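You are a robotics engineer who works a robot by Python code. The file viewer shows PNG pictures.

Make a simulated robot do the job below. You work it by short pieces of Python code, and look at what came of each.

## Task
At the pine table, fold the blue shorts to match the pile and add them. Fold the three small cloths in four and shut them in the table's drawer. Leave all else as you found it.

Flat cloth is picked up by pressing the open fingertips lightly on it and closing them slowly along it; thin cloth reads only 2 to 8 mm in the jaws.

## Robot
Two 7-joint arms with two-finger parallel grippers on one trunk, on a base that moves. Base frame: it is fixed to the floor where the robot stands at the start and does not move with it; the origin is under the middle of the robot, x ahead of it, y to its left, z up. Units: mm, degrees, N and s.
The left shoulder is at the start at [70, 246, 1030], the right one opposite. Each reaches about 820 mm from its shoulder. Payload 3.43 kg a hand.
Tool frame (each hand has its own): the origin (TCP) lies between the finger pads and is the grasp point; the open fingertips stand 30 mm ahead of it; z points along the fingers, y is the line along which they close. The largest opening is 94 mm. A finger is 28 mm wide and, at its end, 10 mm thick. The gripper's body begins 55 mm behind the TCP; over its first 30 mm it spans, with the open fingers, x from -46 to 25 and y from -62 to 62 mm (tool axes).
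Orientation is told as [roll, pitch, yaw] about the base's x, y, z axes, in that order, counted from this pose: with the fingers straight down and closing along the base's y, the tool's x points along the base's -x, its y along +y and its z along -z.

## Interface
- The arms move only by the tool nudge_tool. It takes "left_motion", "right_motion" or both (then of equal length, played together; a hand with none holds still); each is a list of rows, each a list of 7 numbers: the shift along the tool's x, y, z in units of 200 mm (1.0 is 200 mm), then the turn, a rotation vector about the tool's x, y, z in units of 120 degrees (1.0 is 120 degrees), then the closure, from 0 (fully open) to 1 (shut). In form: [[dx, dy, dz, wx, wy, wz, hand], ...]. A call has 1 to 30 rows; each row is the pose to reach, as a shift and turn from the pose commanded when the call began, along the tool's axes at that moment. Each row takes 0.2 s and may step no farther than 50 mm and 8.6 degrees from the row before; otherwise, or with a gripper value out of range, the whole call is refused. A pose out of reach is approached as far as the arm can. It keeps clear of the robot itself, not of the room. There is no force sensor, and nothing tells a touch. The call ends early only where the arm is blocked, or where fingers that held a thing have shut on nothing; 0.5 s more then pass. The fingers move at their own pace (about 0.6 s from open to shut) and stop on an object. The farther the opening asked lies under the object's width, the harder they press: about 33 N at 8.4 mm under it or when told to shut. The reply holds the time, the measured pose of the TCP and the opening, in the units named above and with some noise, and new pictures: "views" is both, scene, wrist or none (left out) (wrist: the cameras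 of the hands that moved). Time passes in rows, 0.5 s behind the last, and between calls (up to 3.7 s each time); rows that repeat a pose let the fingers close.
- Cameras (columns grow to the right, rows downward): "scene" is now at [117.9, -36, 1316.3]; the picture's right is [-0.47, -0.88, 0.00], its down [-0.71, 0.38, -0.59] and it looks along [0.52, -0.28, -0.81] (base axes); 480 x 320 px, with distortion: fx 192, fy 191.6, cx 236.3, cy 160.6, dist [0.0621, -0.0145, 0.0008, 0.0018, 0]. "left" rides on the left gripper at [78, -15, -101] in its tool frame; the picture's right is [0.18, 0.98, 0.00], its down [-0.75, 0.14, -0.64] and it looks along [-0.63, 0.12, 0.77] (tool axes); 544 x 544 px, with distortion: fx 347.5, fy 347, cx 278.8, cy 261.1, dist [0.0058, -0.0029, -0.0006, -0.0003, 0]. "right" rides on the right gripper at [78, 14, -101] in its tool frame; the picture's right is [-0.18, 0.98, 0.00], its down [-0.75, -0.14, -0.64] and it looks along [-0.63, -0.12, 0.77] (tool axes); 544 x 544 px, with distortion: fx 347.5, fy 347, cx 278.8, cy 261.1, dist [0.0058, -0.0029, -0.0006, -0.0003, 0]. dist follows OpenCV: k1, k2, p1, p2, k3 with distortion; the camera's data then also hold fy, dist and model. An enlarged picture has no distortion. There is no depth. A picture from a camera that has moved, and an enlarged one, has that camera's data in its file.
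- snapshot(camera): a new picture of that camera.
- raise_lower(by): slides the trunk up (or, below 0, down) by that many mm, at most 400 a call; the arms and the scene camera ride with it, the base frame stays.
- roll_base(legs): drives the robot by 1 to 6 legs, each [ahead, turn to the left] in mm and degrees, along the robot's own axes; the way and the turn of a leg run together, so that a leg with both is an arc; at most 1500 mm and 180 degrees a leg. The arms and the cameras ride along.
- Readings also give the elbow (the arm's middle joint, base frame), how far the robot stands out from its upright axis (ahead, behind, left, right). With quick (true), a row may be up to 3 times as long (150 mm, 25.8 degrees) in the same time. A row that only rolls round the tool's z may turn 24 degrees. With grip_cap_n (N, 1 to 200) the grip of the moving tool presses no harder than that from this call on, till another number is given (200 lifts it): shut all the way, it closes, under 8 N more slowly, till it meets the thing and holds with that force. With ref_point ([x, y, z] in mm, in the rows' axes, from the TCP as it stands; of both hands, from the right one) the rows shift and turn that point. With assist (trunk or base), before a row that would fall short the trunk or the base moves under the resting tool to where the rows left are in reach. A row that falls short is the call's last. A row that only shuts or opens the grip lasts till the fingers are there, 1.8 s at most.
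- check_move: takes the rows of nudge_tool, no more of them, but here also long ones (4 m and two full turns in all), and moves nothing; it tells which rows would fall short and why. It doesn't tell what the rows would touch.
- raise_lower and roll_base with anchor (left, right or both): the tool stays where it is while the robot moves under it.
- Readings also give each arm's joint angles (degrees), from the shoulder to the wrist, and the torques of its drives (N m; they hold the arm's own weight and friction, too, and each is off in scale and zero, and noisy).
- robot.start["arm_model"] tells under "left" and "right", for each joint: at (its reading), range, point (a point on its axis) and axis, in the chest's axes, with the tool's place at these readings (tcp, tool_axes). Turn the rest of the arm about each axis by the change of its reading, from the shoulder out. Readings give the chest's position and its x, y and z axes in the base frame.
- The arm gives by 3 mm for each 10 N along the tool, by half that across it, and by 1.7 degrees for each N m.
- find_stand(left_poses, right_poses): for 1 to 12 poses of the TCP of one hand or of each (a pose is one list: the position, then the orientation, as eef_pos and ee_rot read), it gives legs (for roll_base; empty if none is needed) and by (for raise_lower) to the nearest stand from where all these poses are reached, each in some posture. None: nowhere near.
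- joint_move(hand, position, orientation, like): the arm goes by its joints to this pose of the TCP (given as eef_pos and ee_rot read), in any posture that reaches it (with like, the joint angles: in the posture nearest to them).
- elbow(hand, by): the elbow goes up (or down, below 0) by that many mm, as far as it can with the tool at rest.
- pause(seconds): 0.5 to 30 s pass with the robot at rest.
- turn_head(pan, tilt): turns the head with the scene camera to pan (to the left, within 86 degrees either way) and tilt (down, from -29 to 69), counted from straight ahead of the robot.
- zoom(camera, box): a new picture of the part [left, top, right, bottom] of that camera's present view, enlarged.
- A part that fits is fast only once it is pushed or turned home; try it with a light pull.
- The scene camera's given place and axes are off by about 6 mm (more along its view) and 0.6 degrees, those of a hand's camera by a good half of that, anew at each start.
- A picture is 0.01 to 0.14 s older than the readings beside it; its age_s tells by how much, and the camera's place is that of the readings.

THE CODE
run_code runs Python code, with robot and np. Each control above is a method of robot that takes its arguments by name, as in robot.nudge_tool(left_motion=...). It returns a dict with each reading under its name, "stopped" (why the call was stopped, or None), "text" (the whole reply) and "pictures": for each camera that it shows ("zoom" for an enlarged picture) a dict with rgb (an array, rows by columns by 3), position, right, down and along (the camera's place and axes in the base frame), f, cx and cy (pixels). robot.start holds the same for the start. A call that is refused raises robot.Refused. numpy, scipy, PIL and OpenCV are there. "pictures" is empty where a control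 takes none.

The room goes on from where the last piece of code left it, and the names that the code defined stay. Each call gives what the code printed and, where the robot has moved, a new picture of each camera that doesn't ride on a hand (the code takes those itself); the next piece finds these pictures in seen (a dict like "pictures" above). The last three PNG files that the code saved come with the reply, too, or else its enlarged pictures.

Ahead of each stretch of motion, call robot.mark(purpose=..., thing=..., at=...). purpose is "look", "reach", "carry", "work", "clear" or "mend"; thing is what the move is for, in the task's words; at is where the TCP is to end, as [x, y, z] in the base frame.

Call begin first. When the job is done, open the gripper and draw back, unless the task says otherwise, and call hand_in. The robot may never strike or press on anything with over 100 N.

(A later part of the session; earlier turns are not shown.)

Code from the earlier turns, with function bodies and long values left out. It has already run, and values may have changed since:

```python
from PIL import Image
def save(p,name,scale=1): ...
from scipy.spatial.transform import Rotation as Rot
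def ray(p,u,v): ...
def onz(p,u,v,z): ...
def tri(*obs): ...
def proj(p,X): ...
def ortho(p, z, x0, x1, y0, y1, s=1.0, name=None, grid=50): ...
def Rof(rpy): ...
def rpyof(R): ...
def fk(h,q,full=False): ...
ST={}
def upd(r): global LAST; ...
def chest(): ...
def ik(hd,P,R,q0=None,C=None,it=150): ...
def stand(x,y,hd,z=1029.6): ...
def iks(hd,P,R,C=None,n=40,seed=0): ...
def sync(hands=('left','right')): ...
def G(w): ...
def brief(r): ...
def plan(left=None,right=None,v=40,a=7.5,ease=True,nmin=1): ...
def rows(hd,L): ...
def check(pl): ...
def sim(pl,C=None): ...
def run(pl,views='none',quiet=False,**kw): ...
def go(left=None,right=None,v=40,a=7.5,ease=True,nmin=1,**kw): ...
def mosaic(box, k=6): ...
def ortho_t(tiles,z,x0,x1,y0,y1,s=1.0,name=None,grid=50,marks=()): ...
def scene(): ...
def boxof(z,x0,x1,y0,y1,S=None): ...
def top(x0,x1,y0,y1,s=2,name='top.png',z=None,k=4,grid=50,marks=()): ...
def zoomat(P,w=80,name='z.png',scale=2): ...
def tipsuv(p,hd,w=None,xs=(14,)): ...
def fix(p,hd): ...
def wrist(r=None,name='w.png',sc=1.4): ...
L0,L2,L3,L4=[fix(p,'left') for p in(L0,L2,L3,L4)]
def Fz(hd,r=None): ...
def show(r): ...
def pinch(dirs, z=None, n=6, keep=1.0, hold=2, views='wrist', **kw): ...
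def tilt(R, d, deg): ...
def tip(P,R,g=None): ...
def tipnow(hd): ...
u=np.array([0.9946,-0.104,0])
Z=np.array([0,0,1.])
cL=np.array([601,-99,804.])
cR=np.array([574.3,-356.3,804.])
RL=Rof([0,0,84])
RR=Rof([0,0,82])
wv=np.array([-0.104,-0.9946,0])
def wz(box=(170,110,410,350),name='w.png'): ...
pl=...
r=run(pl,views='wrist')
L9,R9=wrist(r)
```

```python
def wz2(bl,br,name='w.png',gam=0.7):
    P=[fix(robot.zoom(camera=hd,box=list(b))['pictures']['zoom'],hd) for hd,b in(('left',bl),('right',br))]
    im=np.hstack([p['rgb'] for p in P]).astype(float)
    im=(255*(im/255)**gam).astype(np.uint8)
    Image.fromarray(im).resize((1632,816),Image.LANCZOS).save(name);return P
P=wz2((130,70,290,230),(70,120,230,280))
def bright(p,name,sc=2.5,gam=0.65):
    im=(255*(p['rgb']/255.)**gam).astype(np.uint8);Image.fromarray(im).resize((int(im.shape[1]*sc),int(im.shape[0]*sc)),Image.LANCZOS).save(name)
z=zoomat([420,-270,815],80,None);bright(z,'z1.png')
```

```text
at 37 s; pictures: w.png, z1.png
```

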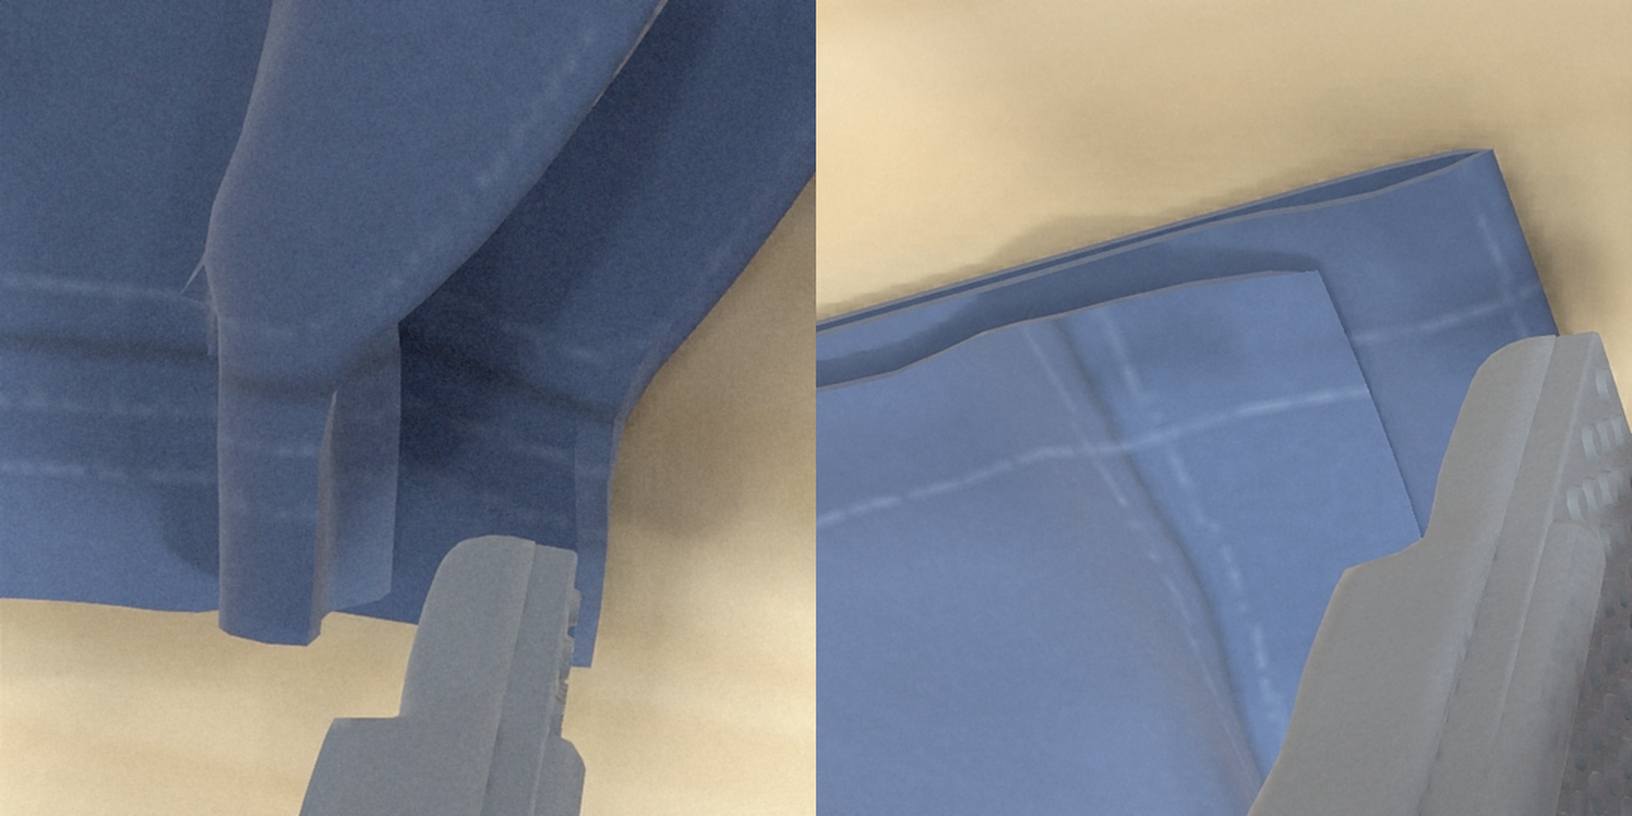

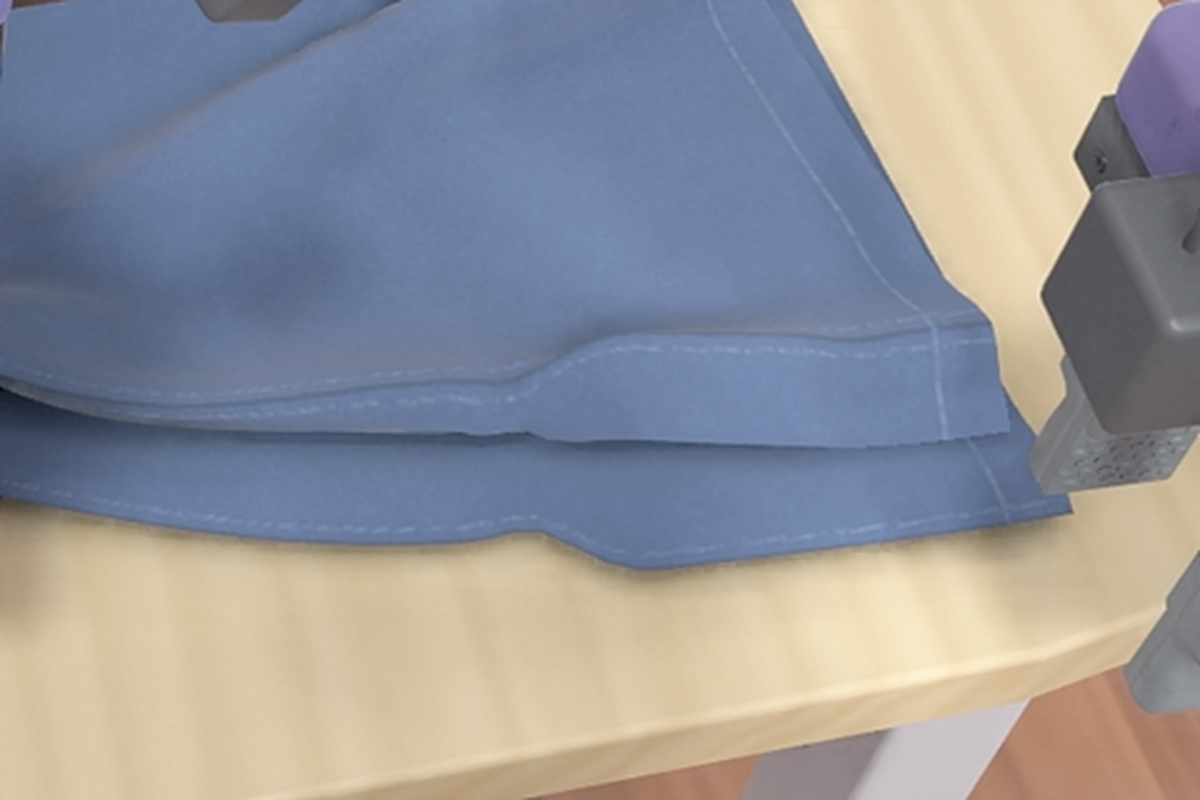

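```python
for zz in(810,820):
    print(zz,'ridge',onz(P[0],220/1.5,620/1.5,zz).round(),onz(P[0],320/1.5,620/1.5,zz).round(),'under',onz(P[0],392/1.5,590/1.5,zz).round(),'A',onz(P[0],592/1.5,665/1.5,806).round())
print('seam',onz(P[1],(1060-816)/1.5,320/1.5,812).round(),'edge',onz(P[1],(1316-816)/1.5,271/1.5,812).round(),'C',onz(P[1],(1493-816)/1.5,151/1.5,806).round())
a=ortho_t([L9],812,380,660,-260,-20,2.5,grid=20);b=ortho_t([R9],810,340,620,-440,-200,2.5,grid=20)
Image.fromarray(np.hstack([a,b])).save('o2.png')
```

```text
810 ridge [511. -67. 810.] [500. -69. 810.] under [492. -73. 810.] A [471. -64. 806.]
820 ridge [507. -73. 820.] [497. -74. 820.] under [489. -78. 820.] A [471. -64. 806.]
seam [ 421. -355.  812.] edge [ 393. -351.  812.] C [ 372. -355.  806.]
at 37 s; pictures: o2.png
```

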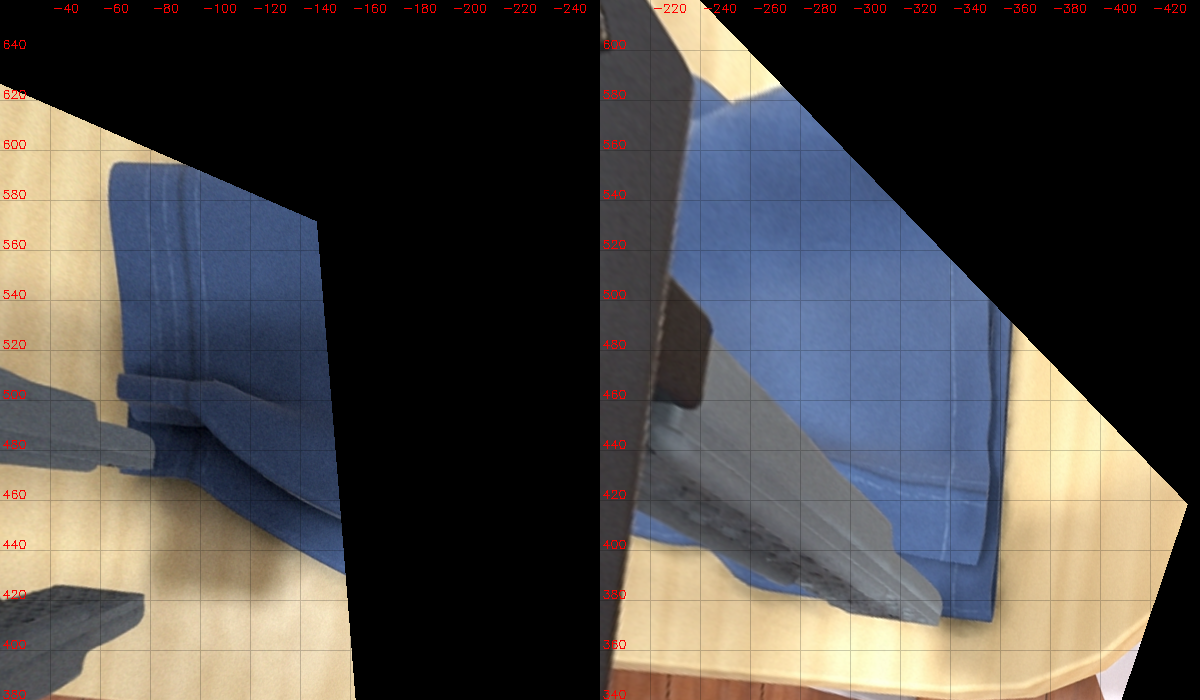

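```python
robot.mark(purpose='mend',thing='the blue shorts',at=[490,-84,837])
RL=Rof([0,0,84]);RR=Rof([0,0,84])
aL=np.array([513,-86,0.]);aR=np.array([430,-332,0.])
pl=plan(left=[tip(aL+836*Z,RL,G(4)),tip(aL+807*Z,RL),tip(aL-20*u+806.5*Z,RL)],right=[tip(aR+836*Z,RR,G(4)),tip(aR+806*Z,RR),tip(aR-25*u+806*Z,RR)],v=[35,15,10])
r=run(pl,views='wrist');show(r);L9,R9=wrist(r)
z=zoomat([480,-230,820],160,None);bright(z,'z1.png')
```

```text
t 39.7 stop None
 left [495.9, -84.5, 837.9] [-0.2, -0.1, 84.0] w 3.9 q [101, 8, 67, 84, 80, 84, -42] el [400.0, 220.0, 1131.0]
 right [407.2, -329.4, 835.9] [0.2, 0.0, 83.8] w 3.4 q [146, -4, -8, 120, 26, -33, -103] el [242.0, -255.0, 1308.0]
 base [11.6, 3.4, -6.8] chest z 1085.4
left joints allow a turn about the tool's z of: [130.0, -220.0]
right joints allow a turn about the tool's z of: [70.0, -150.0]
left cmd 836.5 z 837.9 tq [13.03  5.29 -2.52] | right cmd 836.0 z 835.9 tq [12.33 -0.85 -3.58] 1085.4
at 40 s; pictures: scene, w.png, z1.png
```

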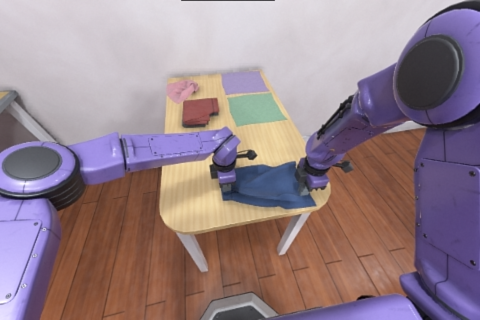

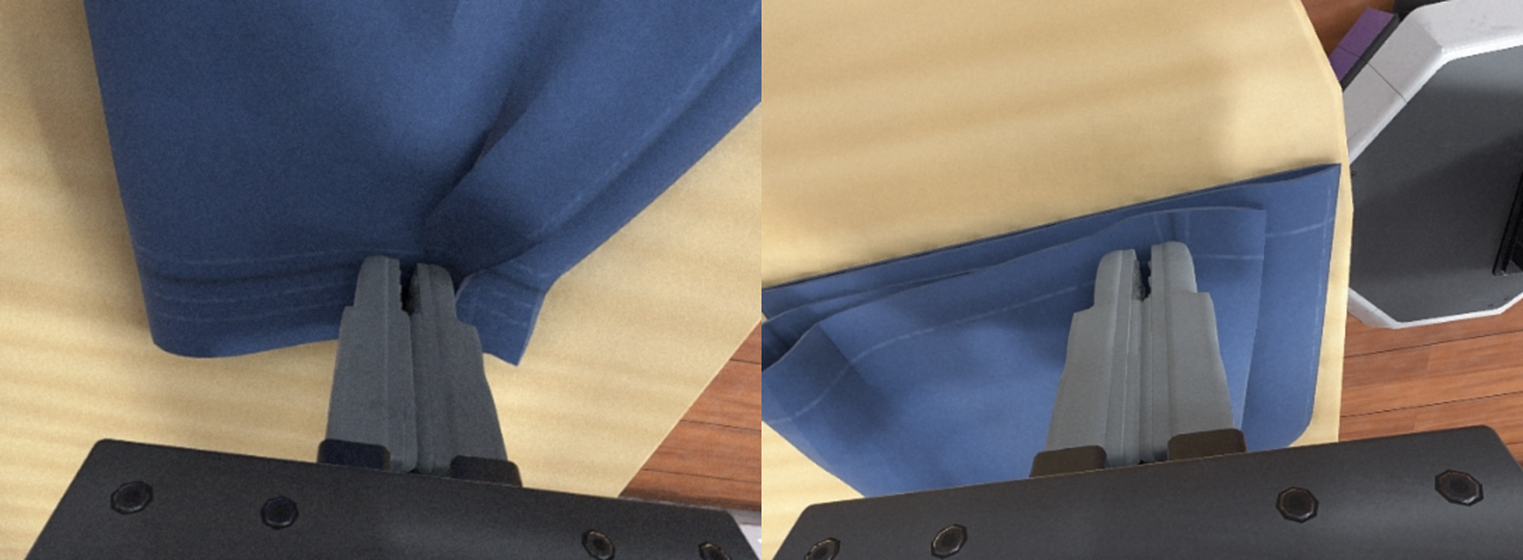

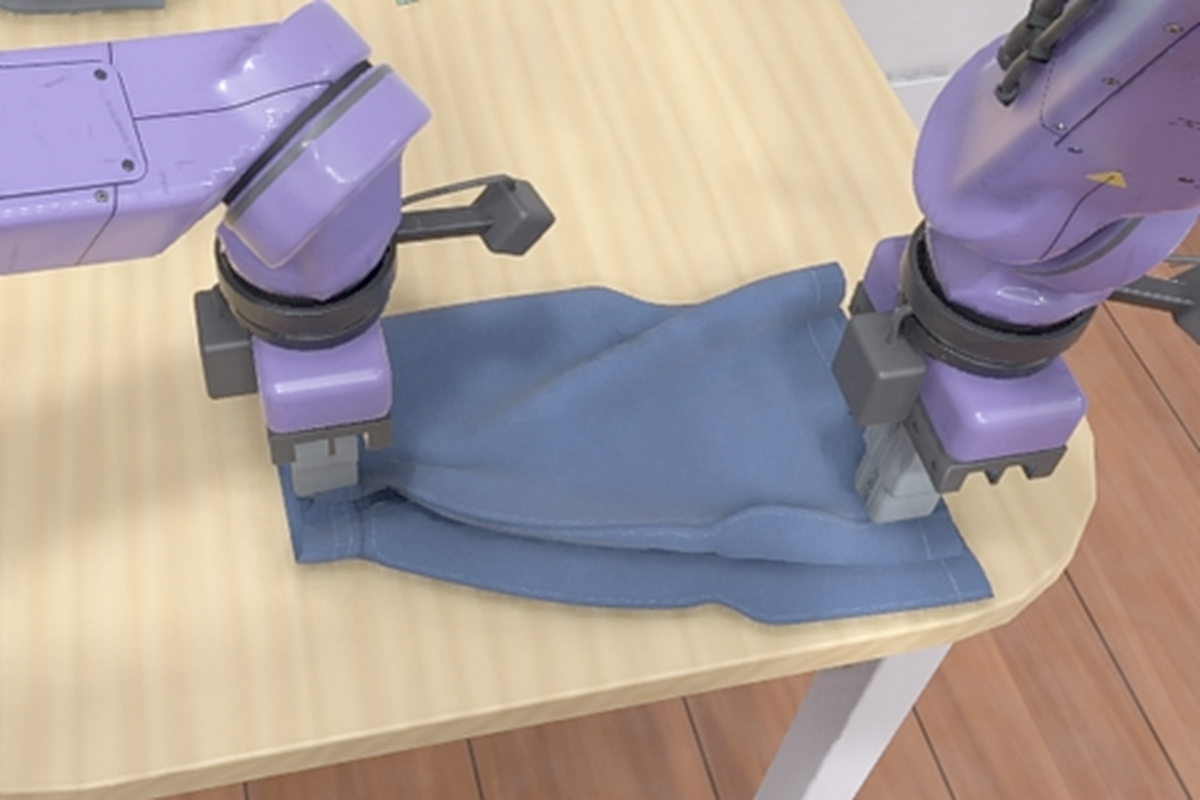

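```python
pl=plan(left=[tip([490,-84,825],RL),tip([488,-84,835],RL,G(26))],right=[tip([403,-332,818],RR),tip([400,-336,822],RR,G(24))],v=15)
r=run(pl,views='wrist');L9,R9=wrist(r)
P=wz2((170,110,390,330),(190,90,430,330))
t=top(320,660,-440,-20,2.5,'o1.png',z=810,grid=20)
```

```text
t 41.2 stop None
 left [489.7, -84.0, 864.2] [0.2, -0.2, 84.0] w 26.0 q [104, 9, 69, 86, 81, 87, -43] el [397.0, 225.0, 1146.0]
 right [402.0, -336.5, 851.0] [0.3, 0.0, 83.8] w 24.4 q [149, -4, -10, 121, 25, -35, -102] el [230.0, -256.0, 1318.0]
 base [11.5, 3.4, -6.8] chest z 1085.3
left joints allow a turn about the tool's z of: [130.0, -220.0]
right joints allow a turn about the tool's z of: [70.0, -150.0]
at 41 s; pictures: scene, w.png, o1.png
```

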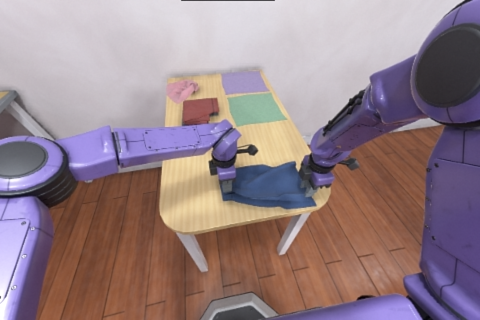

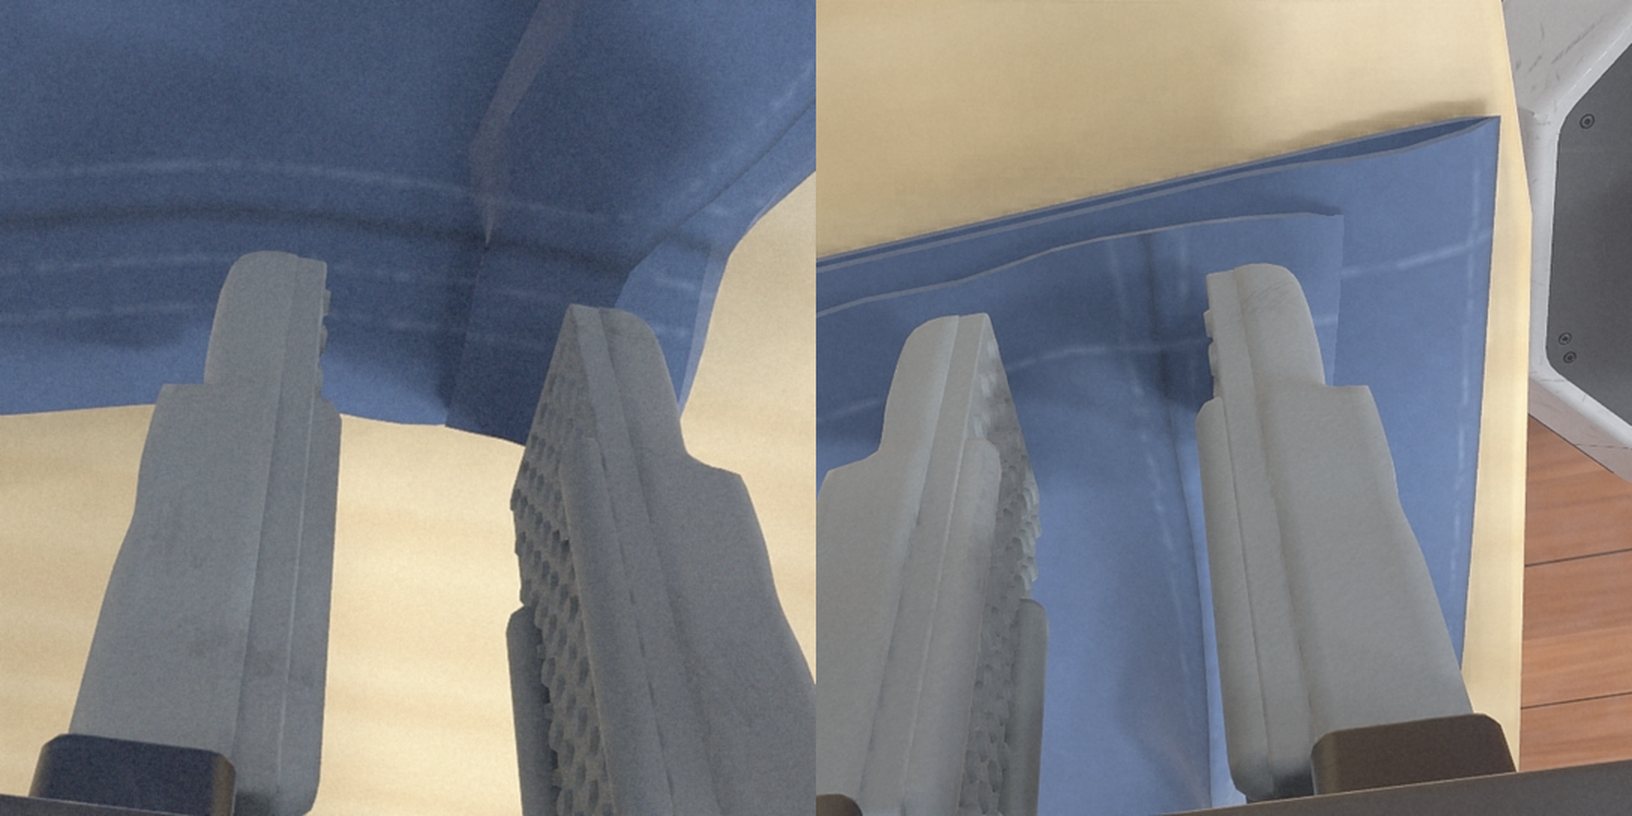

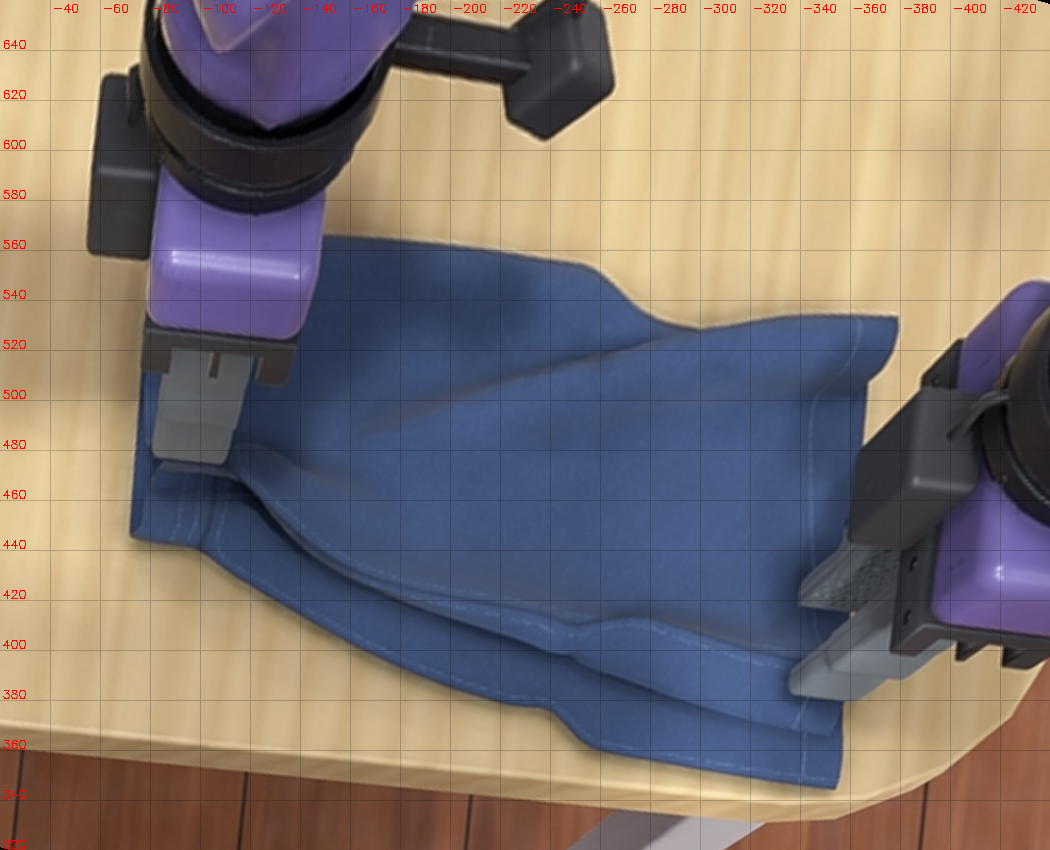

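```python
a=ortho_t([L9],810,420,620,-180,-20,4,grid=20,name='o2.png')
gx=np.array([524,-70.,0])   # waist edge, s=0
def Epose(s,h,p,g=None,side=0):
    R=tilt(Rof([0,0,84]),-wv,p);E=gx+s*wv+(806+h)*Z+side*u
    return (E-R@np.array([14,0,30.]),R,g)
arc=[Epose(45,45,8),Epose(100,100,25),Epose(171,118,40),Epose(240,95,55),Epose(290,50,65),Epose(309,14,70)]
hov=Epose(30,45,0,G(46));dn=Epose(30,0,0)
print(hov[0],arc[-1][0])
pl=plan(right=[hov,dn]+arc,v=48,a=8.3);sim(pl);c=check(pl)
for yaw,tl,P in[(-50,45,[400,330,850]),(-40,50,[380,330,850]),(130,-45,[400,330,850])]:
    R=Rof([0,0,yaw]);d=Rot.from_euler('z',yaw,degrees=True).apply([1,0,0]);R=tilt(R,d,tl)
    pl=plan(left=[([440,200,920],None,None),(P,R,None)]);sim(pl);c=check(pl)
```

```text
[522.34339849 -85.91469346 881.        ] [ 489.4376268  -400.60777534  843.41629912]
right end q [100.  57.  38.  65.  39. -99. -95.] worst 0.0 elbow [ 173. -507. 1092.] [ 295. -200. 1318.]
28 rows: right hand would fall short: row 5, 6, 7, 8, 9, 10, 11, 12, 13, 14, 15 (row 5: the arm would meet the other arm; short by 20.0 mm and 0.0 degrees; another posture of the arm reaches the last pose; with assist the robot looks for a place from which the rows are in reach)
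left end q [  99.  128.   64.  135.   91.   53. -172.] worst 246.6 elbow [ -9. 249. 998.] [ 396.  527. 1176.]
28 rows: left hand would fall short: row 15, 16, 17, 18, 19, 20, 21, 22, 23, 24, 25, 26, 27, 28 (row 15: joint 4 at its end (1 is at the shoulder); short by 4.0 mm and 2.0 degrees; another posture of the arm reaches the last pose; with assist the robot looks for a place from which the rows are in reach)
left end q [  96.  137.   61.  141.   91.   42. -172.] worst 225.8 elbow [-54. 249. 983.] [ 396.  528. 1222.]
27 rows: left hand would fall short: row 14, 15, 16, 17, 18, 19, 20, 21, 22, 23, 24, 25, 26, 27 (row 14: joint 4 at its end (1 is at the shoulder); short by 6.0 mm and 4.0 degrees; another posture of the arm reaches the last pose; with assist the robot looks for a place from which the rows are in reach)
left end q [121. 137.  52. 135.  74.  72. -66.] worst 0.1 elbow [-20. 249. 953.] [ 396.  528. 1178.]
18 rows: every row is in reach
at 41 s; pictures: scene, o2.png
```

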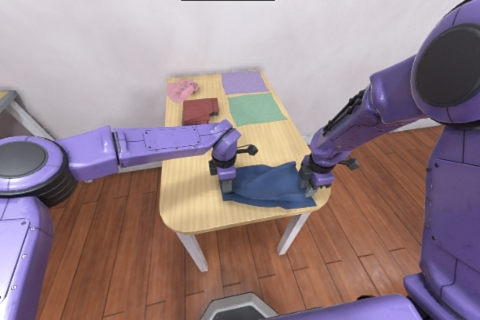

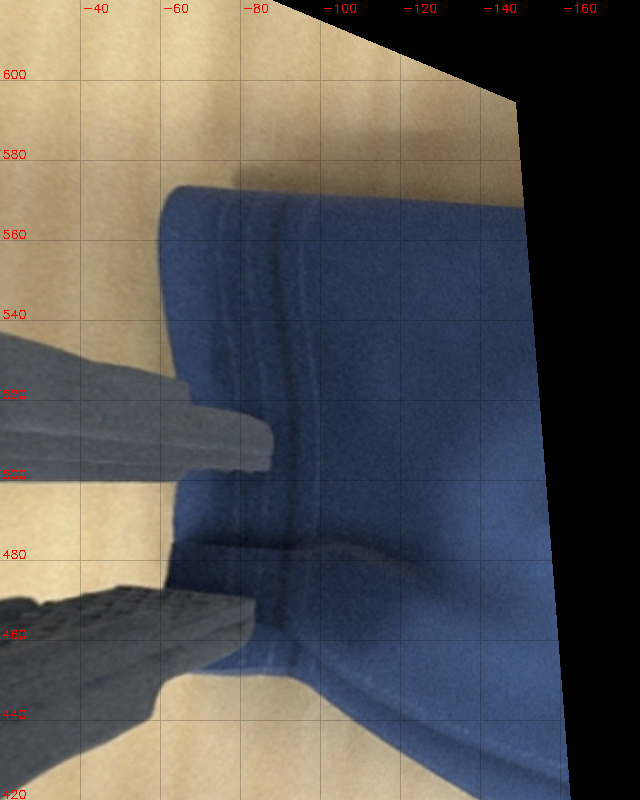

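```python
gx=np.array([524,-67.,0])
hov=Epose(30,30,0,G(46))
pl=plan(left=[([480,20,900],None,None),([460,160,930],None,None)],right=[([450,-230,885],None,G(40)),hov],v=42)
sim(pl);c=check(pl)
robot.mark(purpose='reach',thing='the blue shorts',at=hov[0].round().tolist())
r=run(pl,views='wrist');L10,R10=wrist(r)
a=ortho_t([R10],810,420,620,-180,-20,4,grid=20,name='o2.png',marks=[tipnow('right')])
```

```text
left end q [125.  56.  58. 122.  76.  95. -59.] worst 0.0 elbow [ 296.  244. 1152.] [ 396.  448. 1181.]
right end q [134. -12.  24.  86.   2. -56. -42.] worst 0.0 elbow [ 219. -242. 1260.] [ 283. -201. 1323.]
8 rows: every row is in reach
t 43.4 stop None
 left [461.7, 159.7, 929.0] [0.1, -0.1, 84.0] w 26.0 q [124, 56, 58, 121, 76, 94, -59] el [298.0, 447.0, 1177.0]
 right [524.5, -82.8, 865.0] [0.4, 0.1, 83.9] w 46.3 q [133, -14, 23, 85, 4, -56, -43] el [284.0, -196.0, 1258.0]
 base [11.5, 3.4, -6.8] chest z 1086.7
left joints allow a turn about the tool's z of: [110.0, -230.0]
right joints allow a turn about the tool's z of: [20.0, -180.0]
at 43 s; pictures: scene, w.png, o2.png
```

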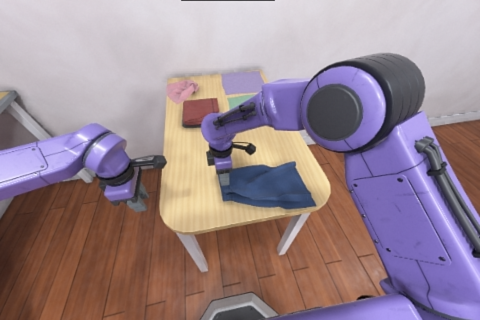

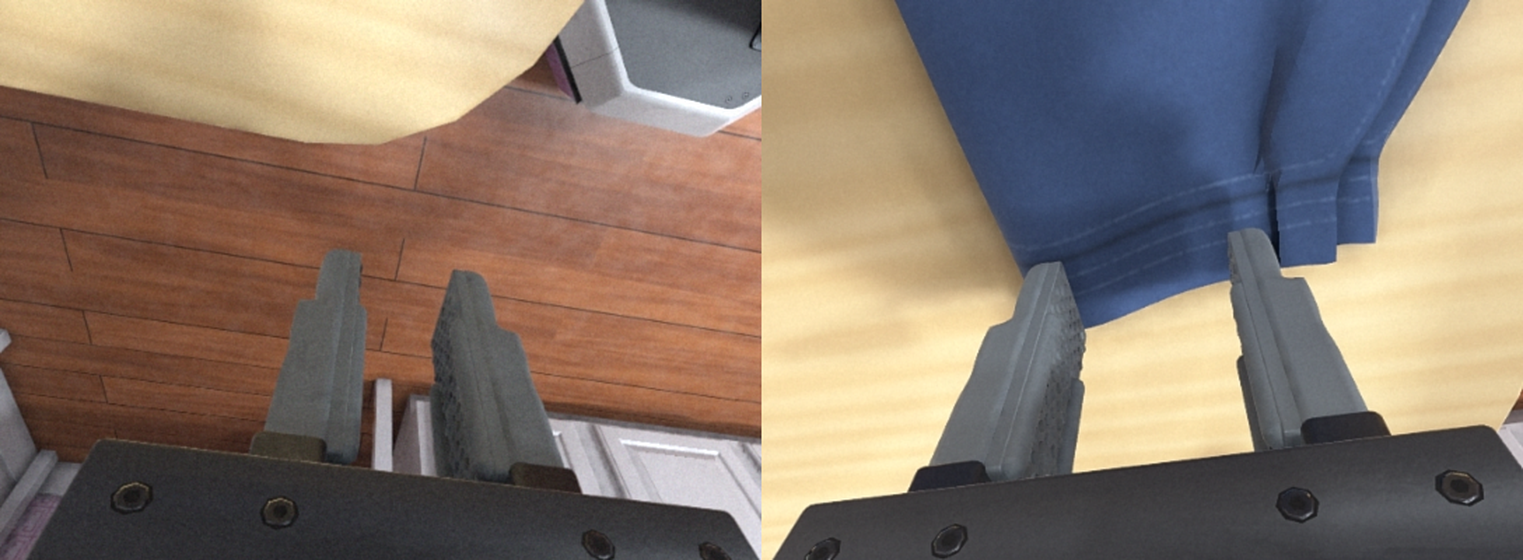

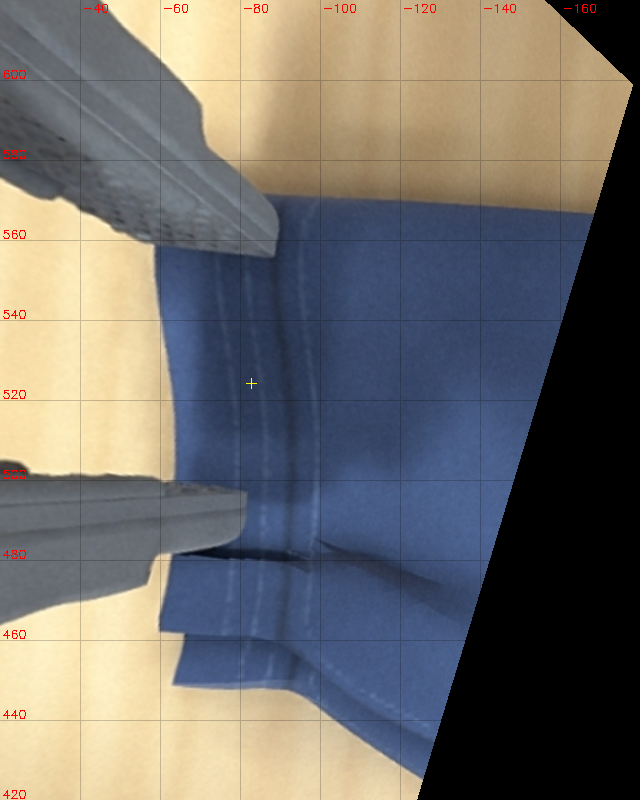

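```python
r=go(right=[([522,-86,834.5],[0,0,84],None)],v=14,quiet=True);show(r)
robot.mark(purpose='work',thing='the blue shorts',at=[522,-86,834])
r=pinch({'right':(1,0)},keep=0,n=7)
P=wz2((170,110,390,330),(170,110,410,350))
```

```text
left cmd 930.0 z 929.1 tq [11.11  6.7  -4.22] | right cmd 834.5 z 835.5 tq [13.94  1.4  -4.36] 1086.1
t 52.8 stop None
 left [461.4, 160.0, 929.1] [0.1, 0.0, 84.0] w 26.0 q [124, 56, 58, 121, 76, 94, -59] el [297.0, 447.0, 1176.0]
 right [523.8, -85.9, 835.5] [-0.1, 0.0, 83.8] w 6.5 q [129, -12, 24, 85, -2, -52, -41] el [296.0, -203.0, 1242.0]
 base [11.5, 3.4, -6.8] chest z 1086.0
right joints allow a turn about the tool's z of: [30.0, -170.0]
at 53 s; pictures: scene, w.png
```

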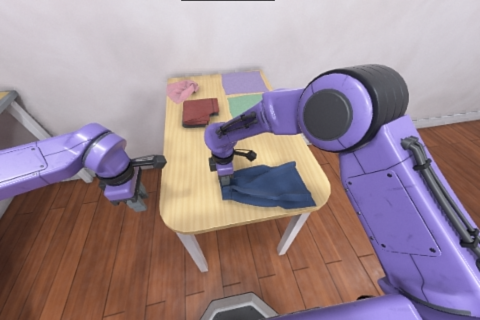

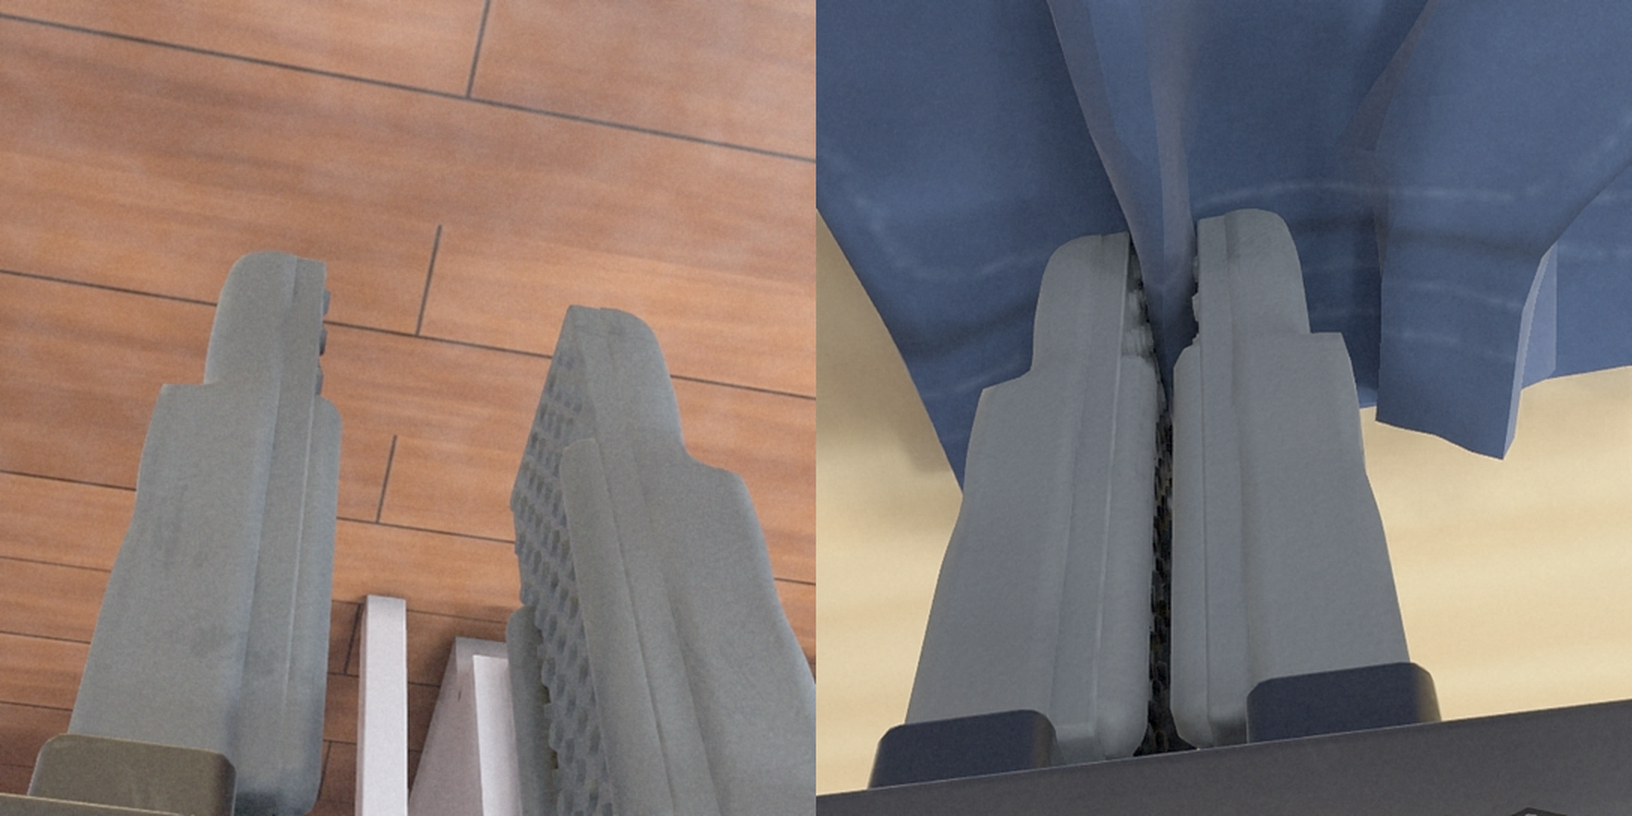

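```python
gx=np.array([523.7,-70.,0])
r=go(right=[Epose(34,18,2),Epose(48,50,9)],v=25,views='wrist');L10,R10=wrist(r)
z=zoomat([500,-160,820],120,None);bright(z,'z1.png')
```

```text
t 54.2 stop None
 left [461.9, 160.1, 928.9] [0.1, 0.0, 84.0] w 26.0 q [124, 56, 58, 121, 76, 94, -59] el [297.0, 447.0, 1176.0]
 right [521.7, -108.3, 886.7] [0.1, -8.9, 84.1] w 4.4 q [135, 0, 27, 92, 0, -52, -48] el [277.1, -261.0, 1273.0]
 base [11.5, 3.4, -6.8] chest z 1086.0
right joints allow a turn about the tool's z of: [90.0, -170.0]
at 54 s; pictures: scene, w.png, z1.png
```

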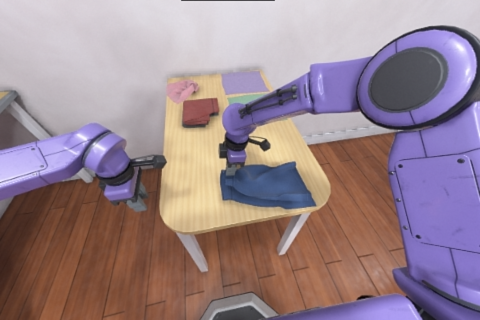

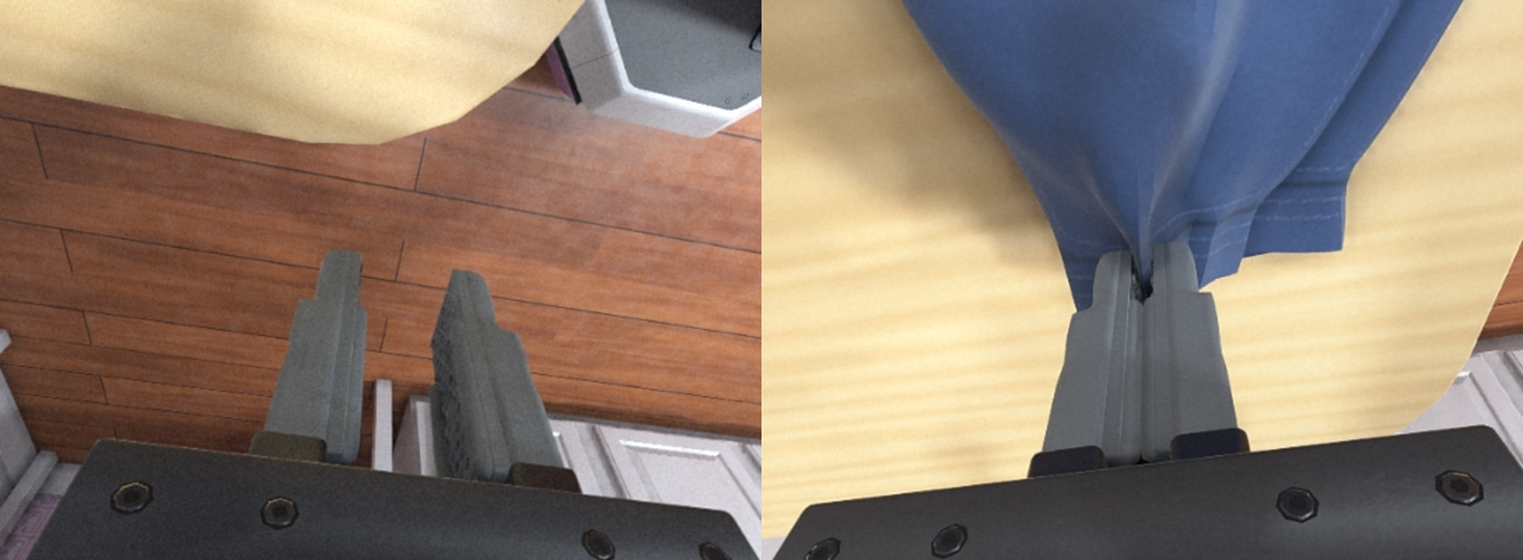

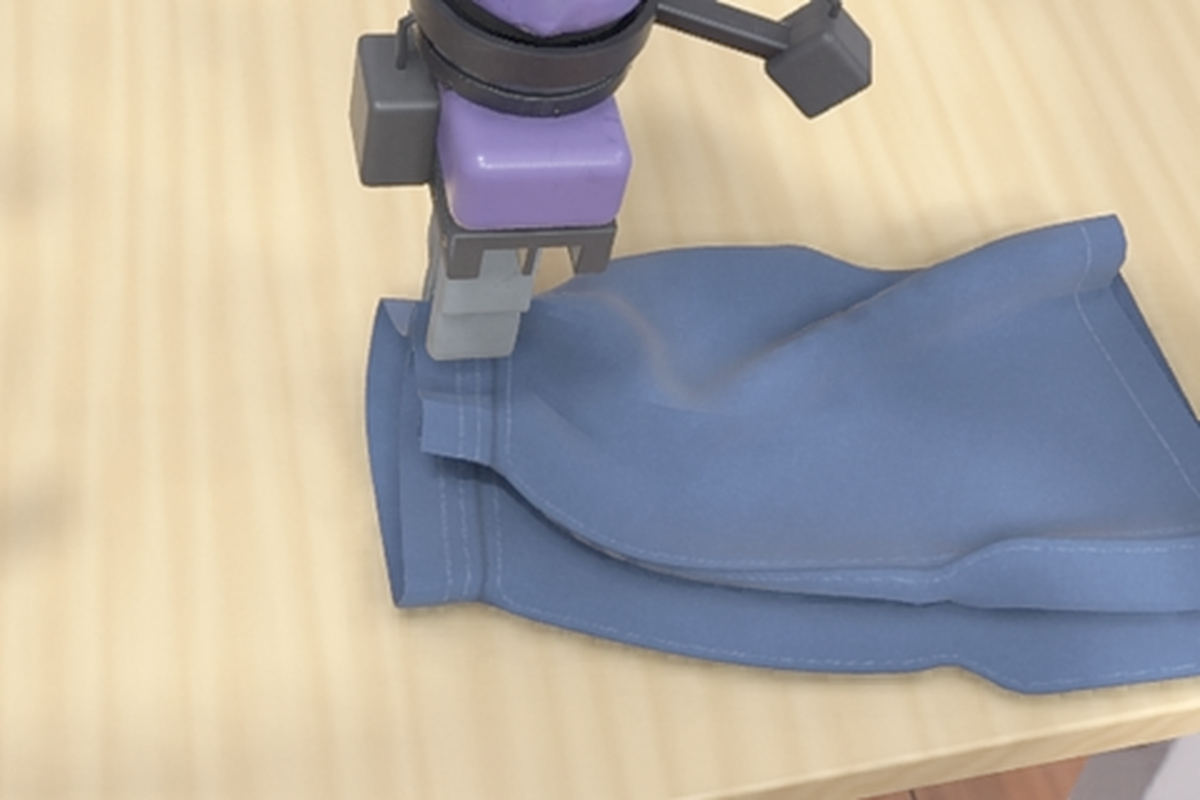

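```python
robot.mark(purpose='mend',thing='the blue shorts',at=[520,-86,836])
R84=Rof([0,0,84])
r=go(right=[Epose(33,18,2),([520,-86,836],R84,None)],v=22,quiet=True)
pl={'right':[(np.array([520,-86,835.7]),R84,G(w)) for w in(12,19,26,33,40,47,50)]}
r=run(pl,quiet=True)
r=go(right=[([519,-92,856],None,G(52)),([510,-135,858],None,G(66))],v=25,views='wrist');L10,R10=wrist(r)
t=top(320,660,-440,-20,2.5,'o1.png',z=808,grid=20)
```

```text
t 59.0 stop None
 left [461.8, 159.9, 928.9] [0.1, 0.0, 84.0] w 26.0 q [124, 56, 58, 121, 76, 94, -59] el [297.0, 447.0, 1176.0]
 right [511.9, -135.4, 856.4] [0.1, -0.1, 83.9] w 65.8 q [135, -6, 22, 93, -4, -51, -45] el [281.0, -237.0, 1268.0]
 base [11.5, 3.4, -6.8] chest z 1086.0
right joints allow a turn about the tool's z of: [60.0, -170.0]
at 59 s; pictures: scene, w.png, o1.png
```

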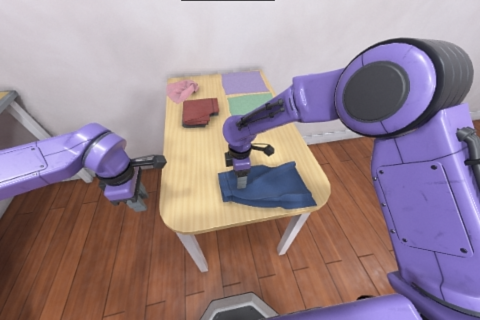

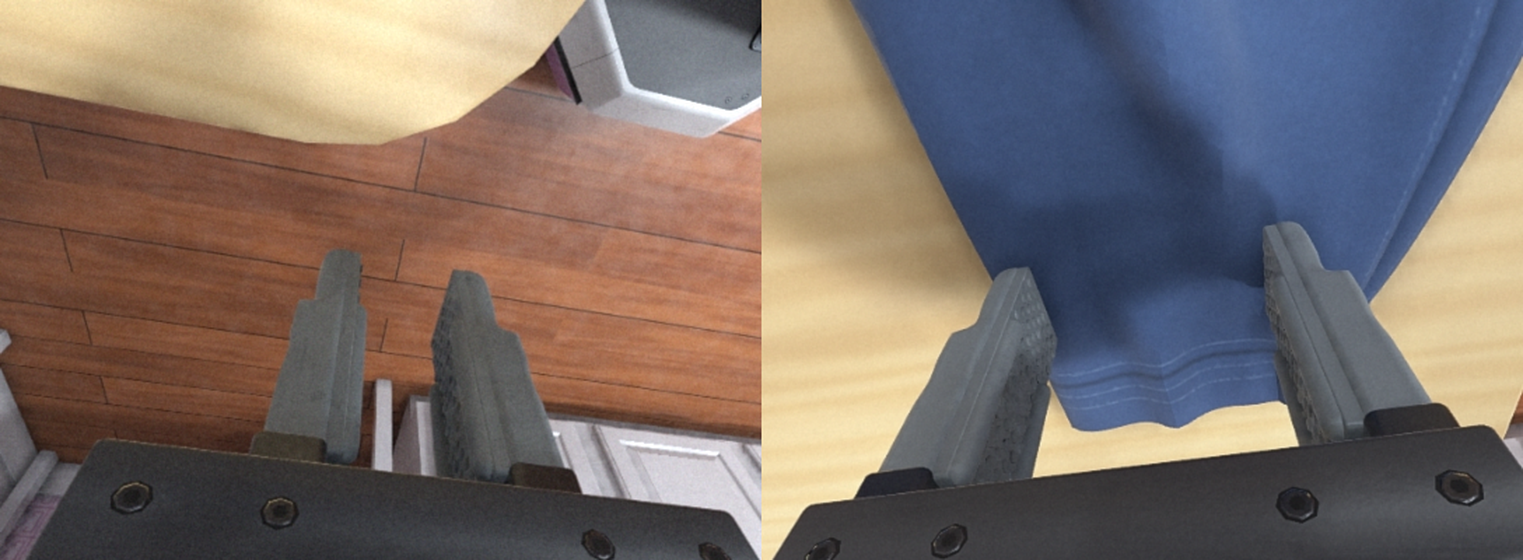

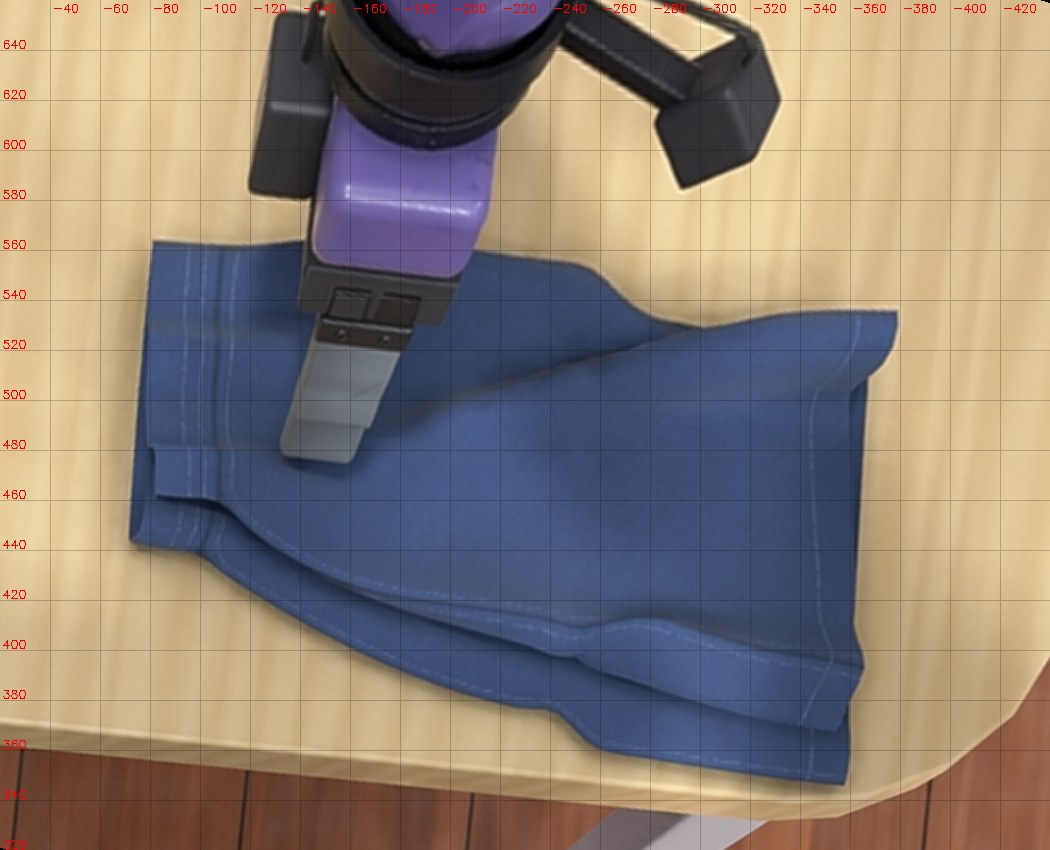

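```python
def edge_pts(p,z,pix): return np.array([onz(p,a,b,z) for a,b in pix])
print(edge_pts(L10,802,[(10/1.4,89/1.4),(150/1.4,114/1.4),(250/1.4,133/1.4),(305/1.4,143/1.4),(385/1.4,143/1.4),(457/1.4,120/1.4),(535/1.4,68/1.4),(580/1.4,3/1.4)]).round())
print(edge_pts(L0,802,[(433,226),(500,128),(535,62),(388,290),(352,342)]).round())
def Rside(yaw,t,d): return tilt(Rof([0,0,yaw]),d,t)
for yaw in(-6,174):
    print('yaw',yaw)
    pre=tip([558,215,812],Rside(yaw,70,wv),G(60));gr=tip([550,138,800],Rside(yaw,70,wv))
    pl=plan(left=[([510,230,900],Rside(84+(yaw-84)/2,30,wv),None),pre,gr,tip([545,110,880],Rside(yaw,55,wv)),tip([532,0,935],Rside(yaw,25,wv)),tip([522,-90,880],Rside(yaw,-10,wv)),tip([518,-130,820],Rside(yaw,-35,wv))],v=48,a=8.3)
    q=np.array(ST['left_joint angles'])
    for i,(P,R,g) in enumerate(pl['left']):
        q,e,pts=ik('left',P,R,q,None,it=40)
        if i%4==0 or i==len(pl['left'])-1: print(i,P.round(),q.round(),round(e,1),pts[3].round())
```

```text
[[622. 132. 802.]
 [567. 137. 802.]
 [526. 141. 802.]
 [503. 143. 802.]
 [468. 141. 802.]
 [438. 129. 802.]
 [410. 108. 802.]
 [399.  86. 802.]]
[[606. 130. 802.]
 [511. 139. 802.]
 [465. 136. 802.]
 [695. 120. 802.]
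 [793. 111. 802.]]
yaw -6
0 [464. 167. 929.] [125.  59.  58. 122.  77.  93. -64.] 0.0 [ 288.  457. 1170.]
4 [493. 215. 914.] [ 121.   75.   57.  117.   86.   82. -105.] 0.1 [ 239.  500. 1125.]
8 [523. 234. 887.] [ 111.   77.   58.  104.  109.   73. -150.] 0.1 [ 235.  504. 1104.]
12 [555. 242. 843.] [  41.   68.  128.   85.  111.   84. -172.] 75.2 [ 242.  488. 1002.]
16 [552. 162. 812.] [  27.   49.  147.   82.   97.   89. -172.] 112.7 [251. 434. 919.]
20 [540.  71. 945.] [  66.   51.  121.  101.   77.   91. -161.] 0.2 [ 326.  426. 1017.]
24 [527. -45. 945.] [  89.   22.   99.   87.   56.  111. -150.] 0.0 [ 400.  286. 1086.]
28 [ 518. -125.  878.] [  97.  -17.   71.   48.   55.  124. -160.] 0.0 [ 365.   97. 1107.]
30 [ 516. -147.  845.] [  86.  -23.   59.   20.   45.  136. -172.] 139.1 [ 350.   75. 1055.]
yaw 174
0 [464. 167. 929.] [124.  59.  58. 121.  78.  94. -58.] 0.1 [ 291.  455. 1170.]
4 [493. 215. 914.] [118.  72.  59. 113.  89.  88. -51.] 0.0 [ 253.  492. 1128.]
8 [523. 234. 887.] [109.  74.  60. 100. 109.  79. -46.] 0.0 [ 249.  497. 1106.]
12 [555. 242. 843.] [ 93.  66.  62.  80. 137.  83. -52.] 0.0 [ 285.  475. 1079.]
16 [552. 162. 812.] [ 71.  61.  82.  82. 143.  71. -38.] 0.0 [ 295.  460. 1027.]
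20 [540.  71. 945.] [103.  54.  75. 101. 108.  68.  17.] 0.0 [ 326.  436. 1122.]
24 [527. -45. 945.] [115.  18.  67.  87.  94.  84.  37.] 0.1 [ 381.  275. 1193.]
28 [ 518. -125.  878.] [104. -21.  57.  48.  77. 114.  23.] 0.0 [ 355.   86. 1133.]
30 [ 516. -147.  845.] [ 83. -23.  71.  17.  29. 139.  -1.] 109.3 [ 347.   73. 1047.]
at 59 s; pictures: none, as the robot has not moved
```

```python
p0=np.array([507,-137,834.2]);p1=p0-246*wv+14*u
Rg=Rside(174,70,wv)
pre=tip([566,235,806],Rg,G(60))
pl=plan(right=[(p0,R84,None)],v=14);r=run(pl,quiet=True);show(r)
pl=plan(left=[([515,235,900],Rside(129,30,wv),None),pre],right=[((p0+p1)/2,None,None),(p1,None,None)],v=30,a=8)
print(p1);sim(pl);c=check(pl)
```

```text
left cmd 930.0 z 929.0 tq [10.73  6.32 -4.38] | right cmd 834.2 z 834.6 tq [13.49  1.82 -4.55] 1086.1
[546.5084 106.2156 834.2   ]
left end q [ 76.  62.  73.  67. 143.  92. -54.] worst 0.1 elbow [ 242.  455. 1040.] [ 293.  500. 1170.]
right end q [ 89. -23.  75.  38. -50. -96.  -2.] worst 0.1 elbow [ 289. -228. 1074.] [ 334. -140. 1258.]
16 rows: every row is in reach
at 60 s; pictures: scene
```

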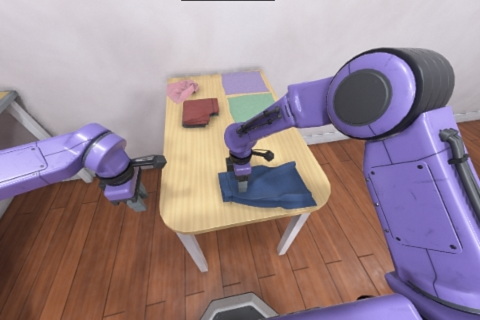

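```python
robot.mark(purpose='work',thing='the blue shorts',at=p1.round().tolist())
r=run(pl,views='wrist');show(r);L11,R11=wrist(r)
t=top(360,680,-200,260,2.5,'o1.png',z=806,grid=20)
```

```text
t 63.8 stop None
 left [570.0, 262.5, 815.5] [69.9, 0.1, 174.0] w 60.8 q [83, 61, 62, 66, 149, 91, -56] el [301.0, 460.0, 1052.0]
 right [547.1, 107.0, 835.2] [-0.1, 0.0, 84.1] w 65.8 q [90, -24, 74, 37, -48, -96, -2] el [324.0, -138.0, 1075.0]
 base [11.5, 3.4, -6.8] chest z 1085.0
left joints allow a turn about the tool's z of: [120.0, -230.0]
right joints allow a turn about the tool's z of: [170.0, -170.0]
left cmd 816.3 z 815.5 tq [13.66  5.88 -3.38] | right cmd 834.2 z 835.2 tq [13.47  3.97 -1.46] 1085.0
at 64 s; pictures: scene, w.png, o1.png
```

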